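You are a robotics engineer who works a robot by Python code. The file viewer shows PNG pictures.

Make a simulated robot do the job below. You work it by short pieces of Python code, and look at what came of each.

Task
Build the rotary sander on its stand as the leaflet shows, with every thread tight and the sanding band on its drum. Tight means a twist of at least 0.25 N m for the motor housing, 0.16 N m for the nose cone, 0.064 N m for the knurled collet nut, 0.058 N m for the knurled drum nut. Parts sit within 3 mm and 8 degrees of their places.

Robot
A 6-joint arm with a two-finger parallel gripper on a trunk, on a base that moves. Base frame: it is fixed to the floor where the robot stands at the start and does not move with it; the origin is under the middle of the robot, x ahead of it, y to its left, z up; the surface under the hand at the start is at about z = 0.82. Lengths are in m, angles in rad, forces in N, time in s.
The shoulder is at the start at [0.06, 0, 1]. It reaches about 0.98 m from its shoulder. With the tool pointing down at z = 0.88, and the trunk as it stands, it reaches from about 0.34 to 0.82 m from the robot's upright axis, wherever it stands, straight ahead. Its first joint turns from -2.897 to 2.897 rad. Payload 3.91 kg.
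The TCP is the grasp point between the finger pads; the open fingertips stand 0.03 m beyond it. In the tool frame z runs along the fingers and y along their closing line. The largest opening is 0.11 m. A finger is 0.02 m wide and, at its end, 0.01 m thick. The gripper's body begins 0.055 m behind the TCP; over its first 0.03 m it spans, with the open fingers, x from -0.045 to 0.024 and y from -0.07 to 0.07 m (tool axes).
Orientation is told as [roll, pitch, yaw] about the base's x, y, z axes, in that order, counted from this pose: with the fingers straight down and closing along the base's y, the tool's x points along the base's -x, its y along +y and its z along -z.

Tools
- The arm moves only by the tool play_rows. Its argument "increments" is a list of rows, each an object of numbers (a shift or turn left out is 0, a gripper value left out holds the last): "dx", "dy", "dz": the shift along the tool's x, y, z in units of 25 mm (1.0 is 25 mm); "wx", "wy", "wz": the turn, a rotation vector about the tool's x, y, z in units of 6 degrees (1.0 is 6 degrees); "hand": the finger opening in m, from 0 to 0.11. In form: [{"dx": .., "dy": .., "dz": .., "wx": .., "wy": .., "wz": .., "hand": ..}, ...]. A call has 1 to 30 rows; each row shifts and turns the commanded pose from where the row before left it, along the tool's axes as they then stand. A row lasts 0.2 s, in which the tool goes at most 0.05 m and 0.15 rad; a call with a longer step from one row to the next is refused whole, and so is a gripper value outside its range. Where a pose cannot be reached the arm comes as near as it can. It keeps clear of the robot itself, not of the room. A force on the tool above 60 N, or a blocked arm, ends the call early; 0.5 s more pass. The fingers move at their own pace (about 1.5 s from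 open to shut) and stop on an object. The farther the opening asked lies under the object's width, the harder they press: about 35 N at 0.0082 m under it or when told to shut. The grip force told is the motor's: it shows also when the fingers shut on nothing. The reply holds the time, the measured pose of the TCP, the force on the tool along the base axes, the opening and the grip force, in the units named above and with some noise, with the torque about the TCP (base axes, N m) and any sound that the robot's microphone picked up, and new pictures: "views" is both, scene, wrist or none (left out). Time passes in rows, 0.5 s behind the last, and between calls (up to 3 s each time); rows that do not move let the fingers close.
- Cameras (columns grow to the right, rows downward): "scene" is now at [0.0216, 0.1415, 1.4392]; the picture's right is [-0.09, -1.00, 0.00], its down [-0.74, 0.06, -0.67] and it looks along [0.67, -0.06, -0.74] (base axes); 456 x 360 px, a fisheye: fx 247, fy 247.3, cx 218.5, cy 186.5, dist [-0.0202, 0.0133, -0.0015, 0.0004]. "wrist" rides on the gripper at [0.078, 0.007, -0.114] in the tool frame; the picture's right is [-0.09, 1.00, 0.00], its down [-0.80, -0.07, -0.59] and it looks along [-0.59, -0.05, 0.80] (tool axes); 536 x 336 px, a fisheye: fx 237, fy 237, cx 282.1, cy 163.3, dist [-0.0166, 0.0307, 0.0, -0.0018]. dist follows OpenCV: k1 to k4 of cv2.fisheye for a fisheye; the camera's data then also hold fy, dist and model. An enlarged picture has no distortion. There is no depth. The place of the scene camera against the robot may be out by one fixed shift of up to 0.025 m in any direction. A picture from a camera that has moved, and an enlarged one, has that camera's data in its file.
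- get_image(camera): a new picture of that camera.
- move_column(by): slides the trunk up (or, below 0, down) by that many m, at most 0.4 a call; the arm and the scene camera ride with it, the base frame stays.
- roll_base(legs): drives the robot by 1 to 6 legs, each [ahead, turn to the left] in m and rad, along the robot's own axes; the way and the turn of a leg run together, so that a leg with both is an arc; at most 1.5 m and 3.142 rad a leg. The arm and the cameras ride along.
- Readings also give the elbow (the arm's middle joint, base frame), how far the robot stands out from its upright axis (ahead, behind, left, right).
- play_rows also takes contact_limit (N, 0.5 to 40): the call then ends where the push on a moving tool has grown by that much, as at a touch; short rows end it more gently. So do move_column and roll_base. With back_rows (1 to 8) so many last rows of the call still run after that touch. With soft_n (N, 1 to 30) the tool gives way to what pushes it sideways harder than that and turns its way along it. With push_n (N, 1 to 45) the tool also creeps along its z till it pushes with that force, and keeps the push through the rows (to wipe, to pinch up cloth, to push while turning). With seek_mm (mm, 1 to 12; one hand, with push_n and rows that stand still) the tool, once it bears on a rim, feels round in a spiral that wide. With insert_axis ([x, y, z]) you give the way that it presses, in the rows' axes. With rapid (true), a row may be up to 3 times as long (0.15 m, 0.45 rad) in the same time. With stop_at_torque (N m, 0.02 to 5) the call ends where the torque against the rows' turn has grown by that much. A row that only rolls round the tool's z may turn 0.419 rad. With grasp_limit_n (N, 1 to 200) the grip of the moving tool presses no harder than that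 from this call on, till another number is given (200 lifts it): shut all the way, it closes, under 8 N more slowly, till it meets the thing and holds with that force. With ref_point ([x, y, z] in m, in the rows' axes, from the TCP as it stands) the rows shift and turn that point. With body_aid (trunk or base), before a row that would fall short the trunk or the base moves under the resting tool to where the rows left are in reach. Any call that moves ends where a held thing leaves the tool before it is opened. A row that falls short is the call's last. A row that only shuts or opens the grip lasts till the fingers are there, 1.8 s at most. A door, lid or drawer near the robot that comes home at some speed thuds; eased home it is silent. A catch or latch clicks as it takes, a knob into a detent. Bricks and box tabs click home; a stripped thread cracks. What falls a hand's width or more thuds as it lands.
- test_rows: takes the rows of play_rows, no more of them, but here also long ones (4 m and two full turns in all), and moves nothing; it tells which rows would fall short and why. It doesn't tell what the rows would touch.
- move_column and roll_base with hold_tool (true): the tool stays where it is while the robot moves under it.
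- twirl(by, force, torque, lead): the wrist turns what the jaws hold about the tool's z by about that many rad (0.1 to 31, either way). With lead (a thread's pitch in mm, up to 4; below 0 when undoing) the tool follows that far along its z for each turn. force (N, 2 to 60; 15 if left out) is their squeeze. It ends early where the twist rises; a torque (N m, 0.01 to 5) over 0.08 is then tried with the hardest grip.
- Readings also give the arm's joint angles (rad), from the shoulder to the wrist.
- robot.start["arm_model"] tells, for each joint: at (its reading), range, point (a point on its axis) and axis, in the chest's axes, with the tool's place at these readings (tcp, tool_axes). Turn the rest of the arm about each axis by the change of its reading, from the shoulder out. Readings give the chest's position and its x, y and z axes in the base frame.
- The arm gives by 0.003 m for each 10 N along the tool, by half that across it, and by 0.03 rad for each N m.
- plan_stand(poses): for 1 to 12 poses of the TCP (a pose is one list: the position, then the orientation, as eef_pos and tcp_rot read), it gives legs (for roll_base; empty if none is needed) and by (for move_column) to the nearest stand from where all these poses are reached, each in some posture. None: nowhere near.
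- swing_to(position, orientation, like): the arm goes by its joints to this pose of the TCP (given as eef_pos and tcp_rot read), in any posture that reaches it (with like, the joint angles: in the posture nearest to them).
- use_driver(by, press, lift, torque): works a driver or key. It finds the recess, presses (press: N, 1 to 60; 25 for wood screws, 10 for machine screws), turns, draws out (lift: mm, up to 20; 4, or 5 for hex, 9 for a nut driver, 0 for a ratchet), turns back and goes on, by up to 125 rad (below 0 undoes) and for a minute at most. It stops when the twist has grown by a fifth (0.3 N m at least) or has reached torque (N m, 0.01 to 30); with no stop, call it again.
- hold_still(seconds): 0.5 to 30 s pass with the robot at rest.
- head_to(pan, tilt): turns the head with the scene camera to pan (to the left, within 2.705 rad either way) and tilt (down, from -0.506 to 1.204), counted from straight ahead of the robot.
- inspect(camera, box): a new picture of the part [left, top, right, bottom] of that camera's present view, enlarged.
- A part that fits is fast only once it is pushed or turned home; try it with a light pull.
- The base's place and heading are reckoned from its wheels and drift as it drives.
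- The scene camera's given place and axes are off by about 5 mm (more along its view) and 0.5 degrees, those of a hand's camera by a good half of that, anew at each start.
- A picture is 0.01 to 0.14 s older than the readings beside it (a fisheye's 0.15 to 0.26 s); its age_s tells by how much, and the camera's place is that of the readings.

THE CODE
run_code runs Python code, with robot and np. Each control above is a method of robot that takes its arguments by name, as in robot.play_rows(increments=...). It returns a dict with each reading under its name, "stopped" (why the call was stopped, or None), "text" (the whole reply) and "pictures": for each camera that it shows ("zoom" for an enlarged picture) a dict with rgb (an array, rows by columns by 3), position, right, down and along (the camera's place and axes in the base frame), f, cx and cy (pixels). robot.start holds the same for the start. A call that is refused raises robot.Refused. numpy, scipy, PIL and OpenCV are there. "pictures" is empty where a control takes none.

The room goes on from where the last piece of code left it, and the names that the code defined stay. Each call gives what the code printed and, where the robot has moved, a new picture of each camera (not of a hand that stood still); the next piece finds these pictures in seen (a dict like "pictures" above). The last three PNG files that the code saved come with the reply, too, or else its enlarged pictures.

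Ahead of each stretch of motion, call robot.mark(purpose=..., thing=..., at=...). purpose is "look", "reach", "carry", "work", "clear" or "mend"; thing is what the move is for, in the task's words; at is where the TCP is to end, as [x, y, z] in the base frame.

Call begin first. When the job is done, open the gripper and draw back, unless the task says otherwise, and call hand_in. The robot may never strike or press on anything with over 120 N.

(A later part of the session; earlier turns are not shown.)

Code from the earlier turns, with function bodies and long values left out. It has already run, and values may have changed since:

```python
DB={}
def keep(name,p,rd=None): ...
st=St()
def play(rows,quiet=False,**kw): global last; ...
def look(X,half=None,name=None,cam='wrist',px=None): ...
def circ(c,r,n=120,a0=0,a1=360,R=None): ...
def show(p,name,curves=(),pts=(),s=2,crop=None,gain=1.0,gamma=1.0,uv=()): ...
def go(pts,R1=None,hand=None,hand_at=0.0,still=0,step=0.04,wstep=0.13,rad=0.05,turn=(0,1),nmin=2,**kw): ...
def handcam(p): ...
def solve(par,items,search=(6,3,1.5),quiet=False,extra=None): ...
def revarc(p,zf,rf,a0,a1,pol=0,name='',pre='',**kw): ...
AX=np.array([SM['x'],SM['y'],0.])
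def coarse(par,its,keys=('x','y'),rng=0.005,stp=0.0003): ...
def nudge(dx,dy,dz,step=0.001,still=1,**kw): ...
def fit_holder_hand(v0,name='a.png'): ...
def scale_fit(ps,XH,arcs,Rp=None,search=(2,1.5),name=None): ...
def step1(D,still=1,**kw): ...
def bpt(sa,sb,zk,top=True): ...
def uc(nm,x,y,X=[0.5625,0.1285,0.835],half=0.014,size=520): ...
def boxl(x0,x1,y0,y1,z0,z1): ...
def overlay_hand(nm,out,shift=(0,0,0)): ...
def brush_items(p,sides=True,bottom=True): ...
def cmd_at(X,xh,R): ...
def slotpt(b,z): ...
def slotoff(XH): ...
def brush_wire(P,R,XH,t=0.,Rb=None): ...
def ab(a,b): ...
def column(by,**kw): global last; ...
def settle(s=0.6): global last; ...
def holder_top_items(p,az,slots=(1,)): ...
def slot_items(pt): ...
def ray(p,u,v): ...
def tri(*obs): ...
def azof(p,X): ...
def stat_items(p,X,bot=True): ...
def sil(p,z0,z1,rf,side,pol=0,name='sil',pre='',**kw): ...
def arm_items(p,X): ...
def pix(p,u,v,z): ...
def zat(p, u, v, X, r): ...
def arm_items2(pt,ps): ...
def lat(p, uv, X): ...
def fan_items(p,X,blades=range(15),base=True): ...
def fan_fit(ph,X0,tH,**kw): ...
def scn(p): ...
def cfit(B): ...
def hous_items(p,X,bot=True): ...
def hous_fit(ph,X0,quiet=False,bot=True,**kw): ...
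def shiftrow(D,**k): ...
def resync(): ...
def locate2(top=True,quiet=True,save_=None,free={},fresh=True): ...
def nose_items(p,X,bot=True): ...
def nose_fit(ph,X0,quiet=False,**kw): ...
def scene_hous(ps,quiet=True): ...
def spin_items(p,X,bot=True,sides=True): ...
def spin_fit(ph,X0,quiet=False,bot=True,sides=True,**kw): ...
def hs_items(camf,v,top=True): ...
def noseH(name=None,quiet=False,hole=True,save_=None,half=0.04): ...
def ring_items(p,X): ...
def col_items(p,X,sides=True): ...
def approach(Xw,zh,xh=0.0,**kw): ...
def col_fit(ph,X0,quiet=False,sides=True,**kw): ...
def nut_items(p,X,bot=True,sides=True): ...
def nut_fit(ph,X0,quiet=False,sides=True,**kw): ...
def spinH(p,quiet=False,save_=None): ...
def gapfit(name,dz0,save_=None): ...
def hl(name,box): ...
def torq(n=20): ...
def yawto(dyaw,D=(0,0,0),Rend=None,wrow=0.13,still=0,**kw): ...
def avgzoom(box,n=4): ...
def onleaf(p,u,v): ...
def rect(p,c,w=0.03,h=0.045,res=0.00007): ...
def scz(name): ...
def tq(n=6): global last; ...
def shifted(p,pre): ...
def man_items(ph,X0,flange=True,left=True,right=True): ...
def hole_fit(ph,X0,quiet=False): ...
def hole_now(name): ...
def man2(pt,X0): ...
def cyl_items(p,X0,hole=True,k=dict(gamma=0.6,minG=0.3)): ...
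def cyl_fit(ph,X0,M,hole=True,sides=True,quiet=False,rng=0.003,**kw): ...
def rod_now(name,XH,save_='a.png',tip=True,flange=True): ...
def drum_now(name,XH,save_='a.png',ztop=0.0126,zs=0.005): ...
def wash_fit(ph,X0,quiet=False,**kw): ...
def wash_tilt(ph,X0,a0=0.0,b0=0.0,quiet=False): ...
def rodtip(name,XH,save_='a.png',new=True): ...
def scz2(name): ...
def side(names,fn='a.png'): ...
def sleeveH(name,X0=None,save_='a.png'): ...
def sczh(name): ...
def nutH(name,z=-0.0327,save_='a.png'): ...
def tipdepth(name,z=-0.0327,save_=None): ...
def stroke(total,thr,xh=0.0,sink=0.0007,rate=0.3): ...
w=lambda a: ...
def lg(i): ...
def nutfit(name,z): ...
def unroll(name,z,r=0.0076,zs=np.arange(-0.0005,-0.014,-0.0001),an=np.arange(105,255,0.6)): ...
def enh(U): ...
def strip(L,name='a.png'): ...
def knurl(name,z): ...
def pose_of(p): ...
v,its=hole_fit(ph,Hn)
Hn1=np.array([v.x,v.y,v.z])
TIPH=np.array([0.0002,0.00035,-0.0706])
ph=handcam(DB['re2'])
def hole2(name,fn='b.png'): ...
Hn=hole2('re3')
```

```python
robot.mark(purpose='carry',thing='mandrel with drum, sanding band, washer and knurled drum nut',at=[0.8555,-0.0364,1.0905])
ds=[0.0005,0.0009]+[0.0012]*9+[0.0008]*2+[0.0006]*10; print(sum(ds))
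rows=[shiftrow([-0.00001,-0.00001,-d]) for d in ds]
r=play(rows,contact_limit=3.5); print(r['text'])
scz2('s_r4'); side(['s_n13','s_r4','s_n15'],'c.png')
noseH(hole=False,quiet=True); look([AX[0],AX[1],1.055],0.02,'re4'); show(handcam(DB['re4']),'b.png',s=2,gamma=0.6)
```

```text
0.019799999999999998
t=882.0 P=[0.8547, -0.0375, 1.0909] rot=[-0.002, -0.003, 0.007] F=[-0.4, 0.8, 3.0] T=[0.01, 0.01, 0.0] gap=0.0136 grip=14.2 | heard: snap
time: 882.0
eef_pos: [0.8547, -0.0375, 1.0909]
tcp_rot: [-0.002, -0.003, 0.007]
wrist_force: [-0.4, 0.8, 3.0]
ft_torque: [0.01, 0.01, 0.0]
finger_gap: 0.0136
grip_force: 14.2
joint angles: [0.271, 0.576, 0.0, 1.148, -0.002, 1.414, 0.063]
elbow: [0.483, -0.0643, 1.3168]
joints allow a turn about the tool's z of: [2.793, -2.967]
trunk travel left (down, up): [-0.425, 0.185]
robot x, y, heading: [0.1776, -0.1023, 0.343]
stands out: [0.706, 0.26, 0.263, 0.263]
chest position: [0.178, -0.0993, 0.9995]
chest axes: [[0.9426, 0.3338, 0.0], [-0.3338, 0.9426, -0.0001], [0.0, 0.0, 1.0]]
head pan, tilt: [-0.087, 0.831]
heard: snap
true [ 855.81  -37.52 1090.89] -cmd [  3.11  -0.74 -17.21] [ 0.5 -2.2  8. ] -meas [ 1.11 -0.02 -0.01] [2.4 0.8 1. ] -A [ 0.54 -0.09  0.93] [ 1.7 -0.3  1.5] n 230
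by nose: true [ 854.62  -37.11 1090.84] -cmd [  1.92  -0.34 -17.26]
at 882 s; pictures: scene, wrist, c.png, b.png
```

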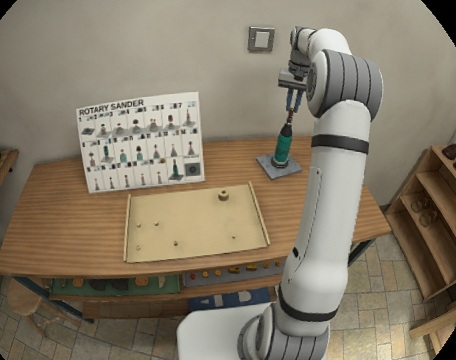

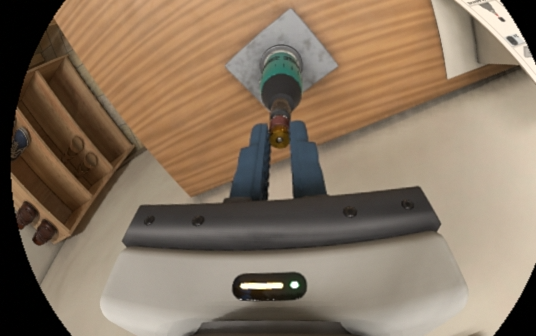

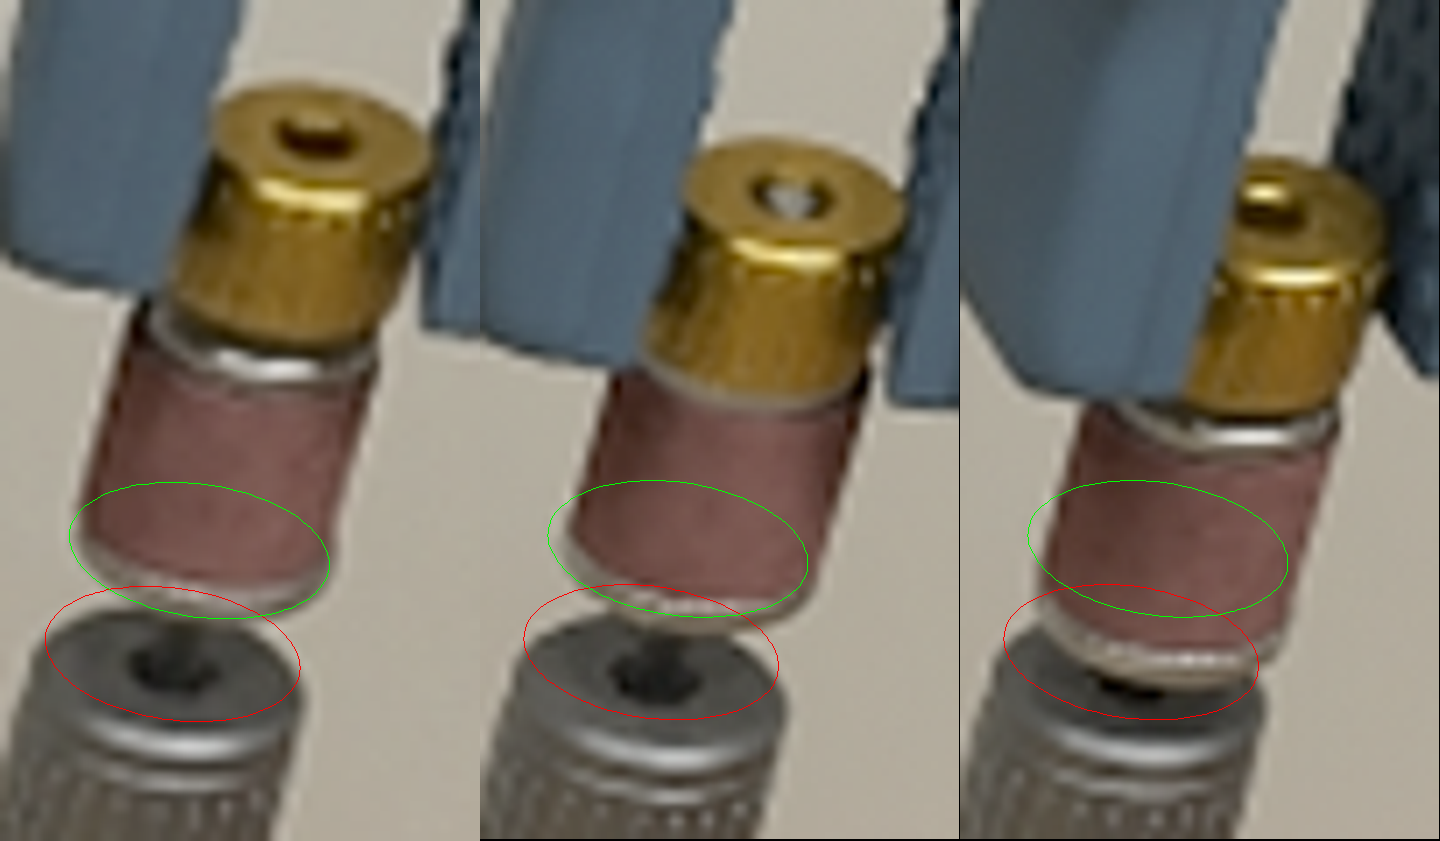

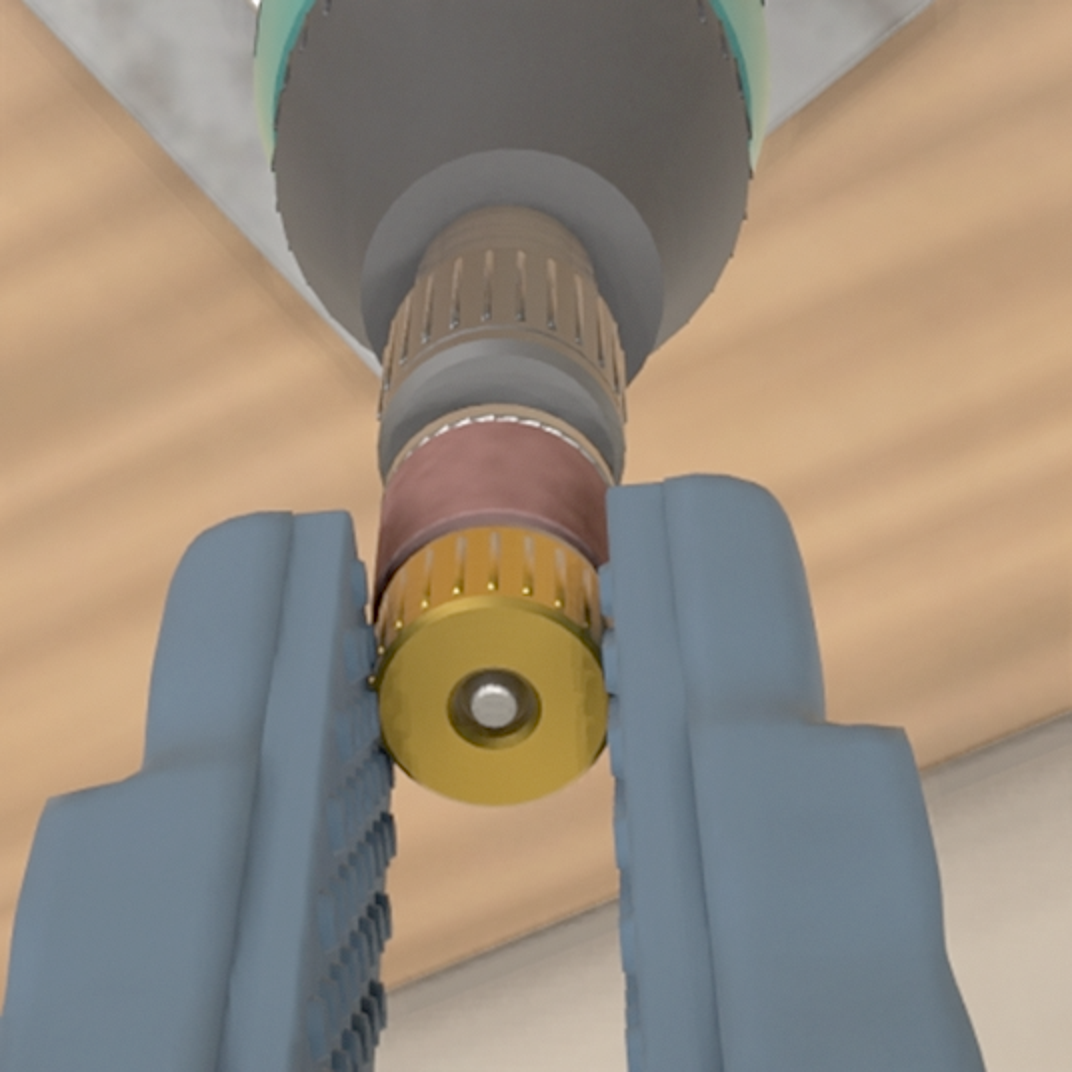

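```python
robot.mark(purpose='clear',thing='rotary sander',at=[0.76,0.04,1.18])
r=play([{'hand':0.04}]); print([l for l in r['text'].split('\n') if 'heard' in l])
resync()
r=go([st.P+[0,0,0.07],np.array([0.76,0.04,1.18])],still=3,rad=0.04,step=0.04)
scz2('s_r5'); side(['s_n13','s_r4','s_r5'],'c.png')
rr=robot.get_image(camera='scene')['pictures']['scene']
p=avgzoom([248,92,332,182],3); show(p,'a.png',s=2,gamma=0.8); keep('s_final',p)
p=look([AX[0],AX[1],0.96],0.14,'w_final'); show(p,'b.png',s=2,gamma=0.8)
```

```text
t=882.8 P=[0.8546, -0.0366, 1.0898] rot=[-0.002, -0.003, 0.007] F=[-0.3, -0.4, -0.2] T=[0.01, 0.01, -0.02] gap=0.0405 grip=0.1 meanF=[-0.23, -0.11, 0.87]
[]
t=885.1 P=[0.7595, 0.04, 1.1778] rot=[-0.002, -0.003, 0.007] F=[0.3, -0.7, 0.6] T=[0.01, -0.02, -0.02] gap=0.0405 grip=0.0 meanF=[-0.08, 0.3, 0.04]
  rows 11 meas-cmd mm [-0.5  0.  -2.2] mrad [-2. -3.  1.]
at 885 s; pictures: scene, wrist, c.png, a.png, b.png
```

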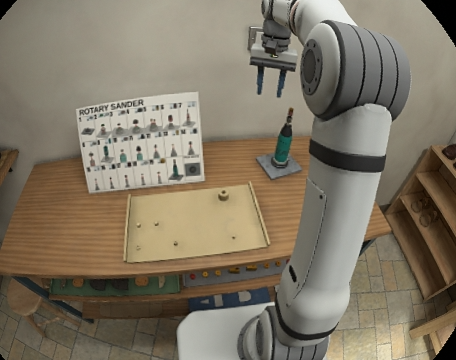

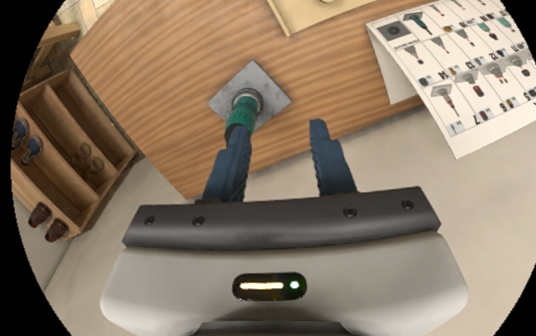

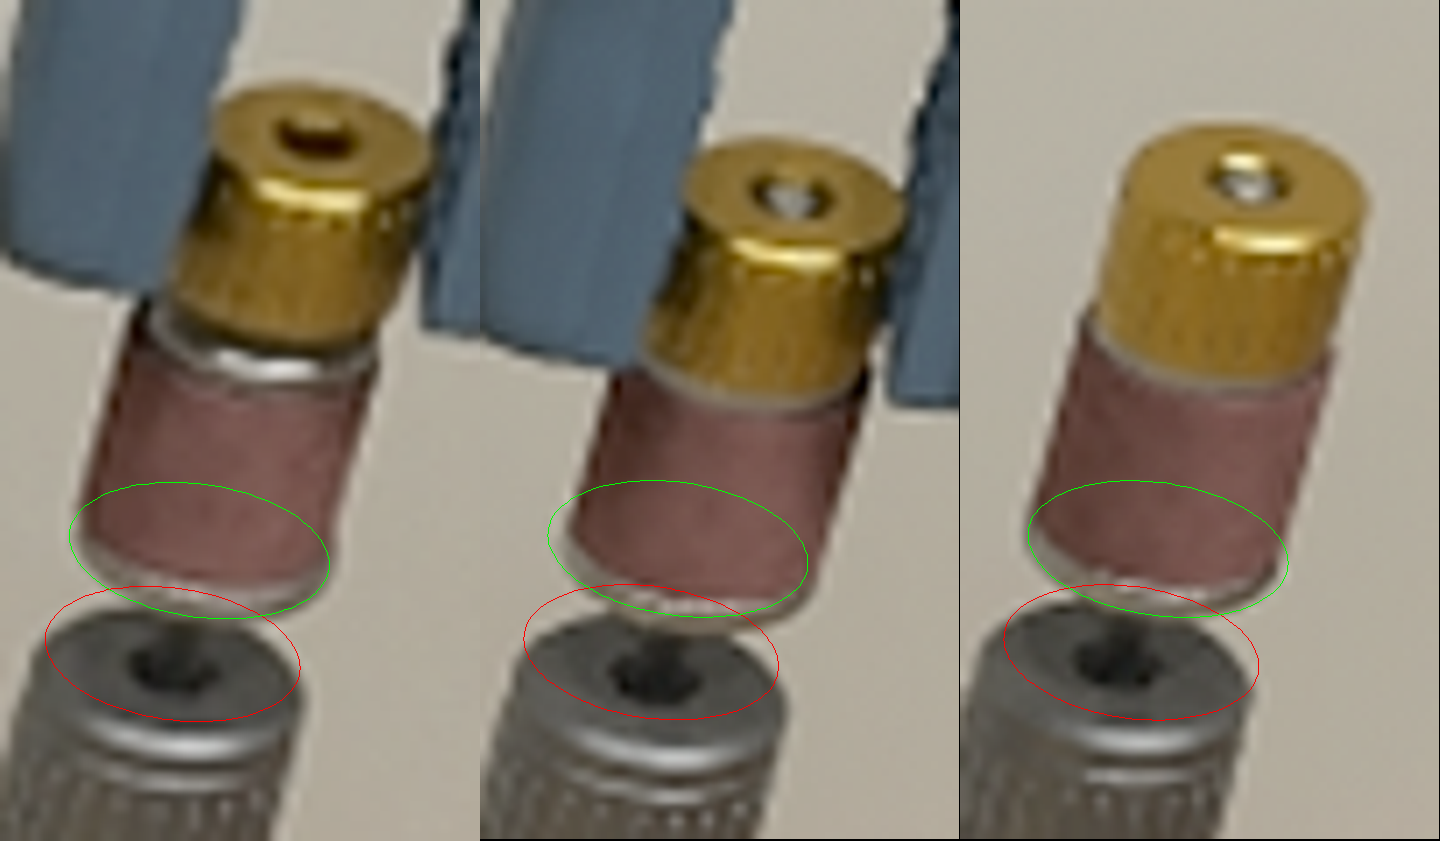

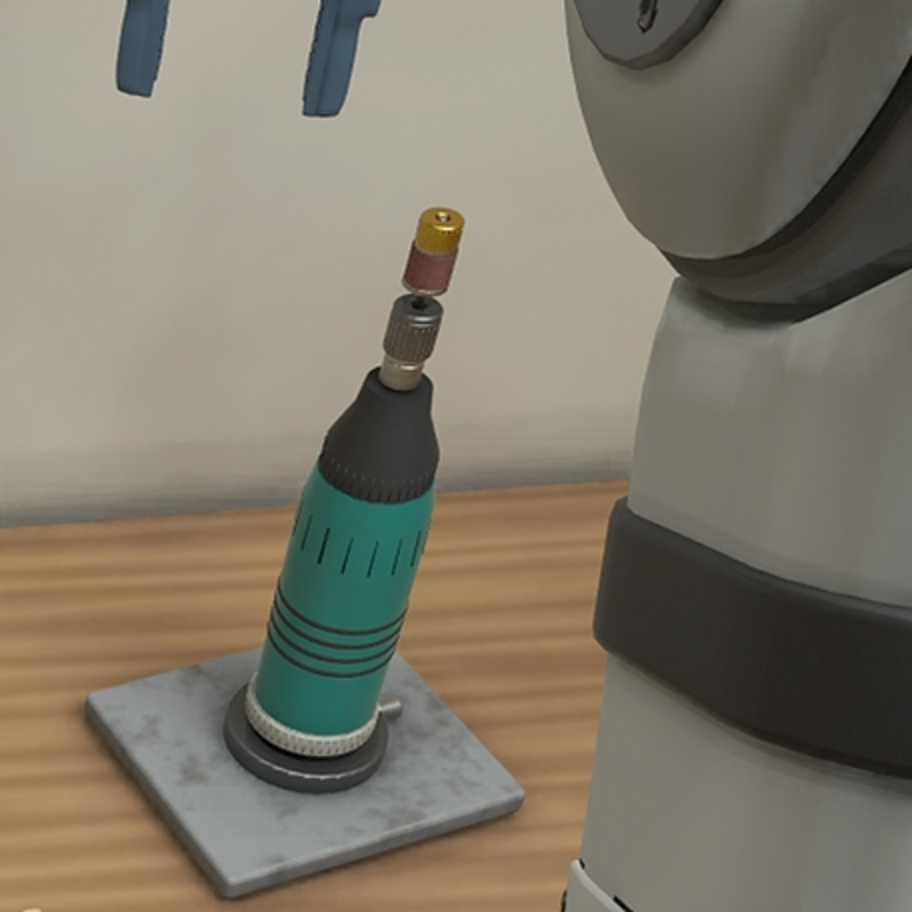

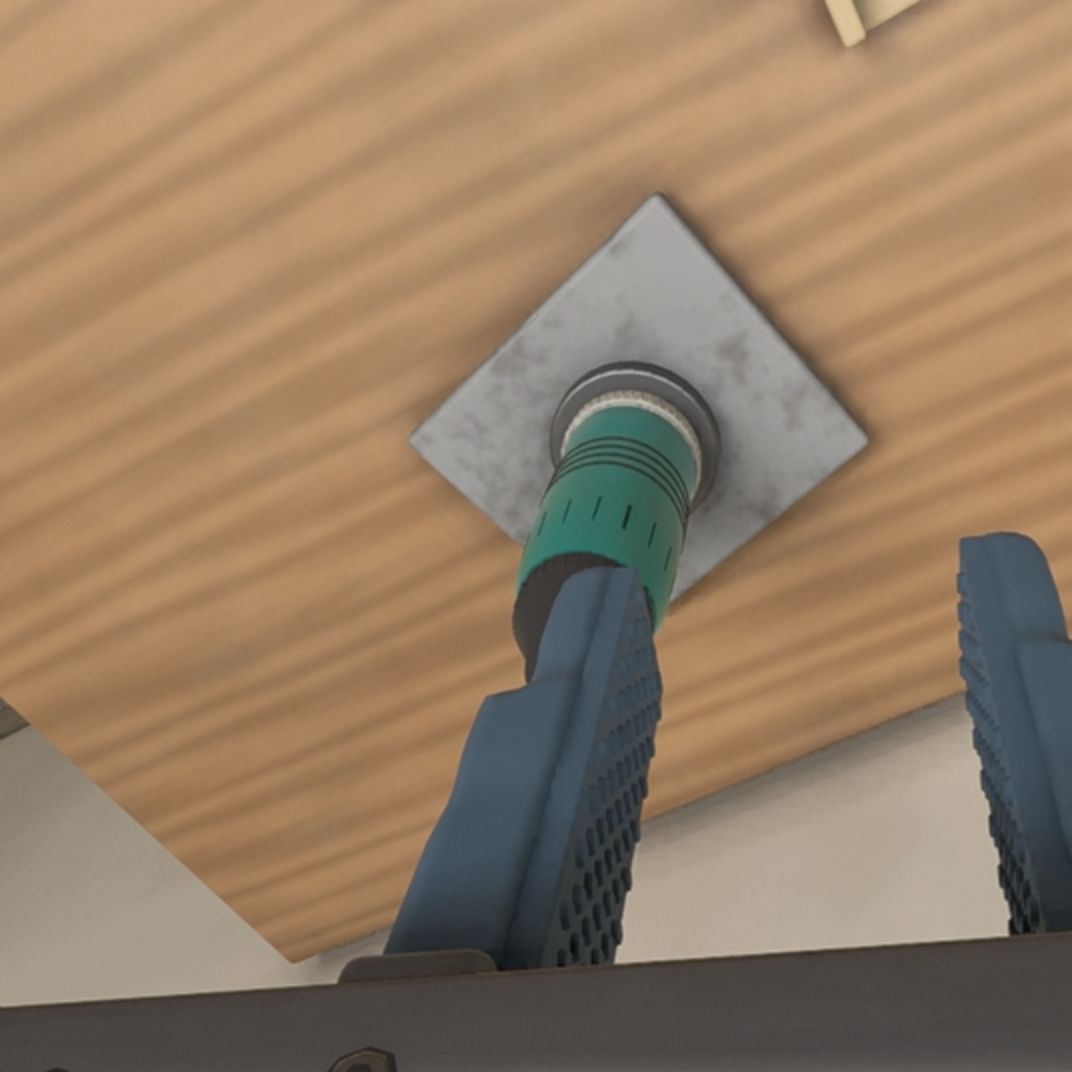

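```python
p=avgzoom([118,170,280,275],2); show(p,'a.png',s=2.5,gamma=0.9)
```

```text
at 885 s; pictures: a.png
```

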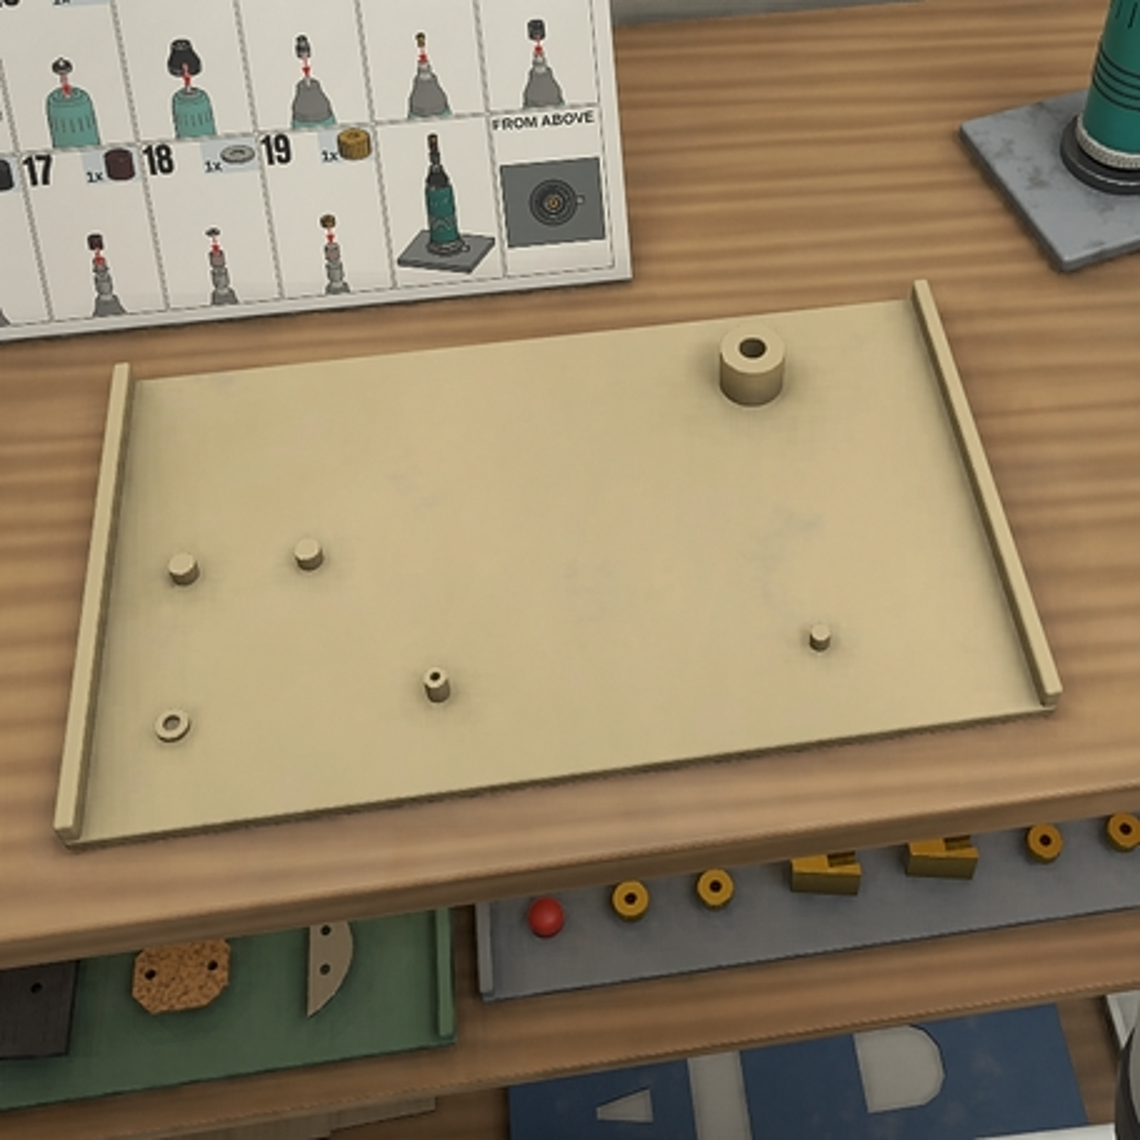

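Request:
hand_in()

```text
Handed in.
```

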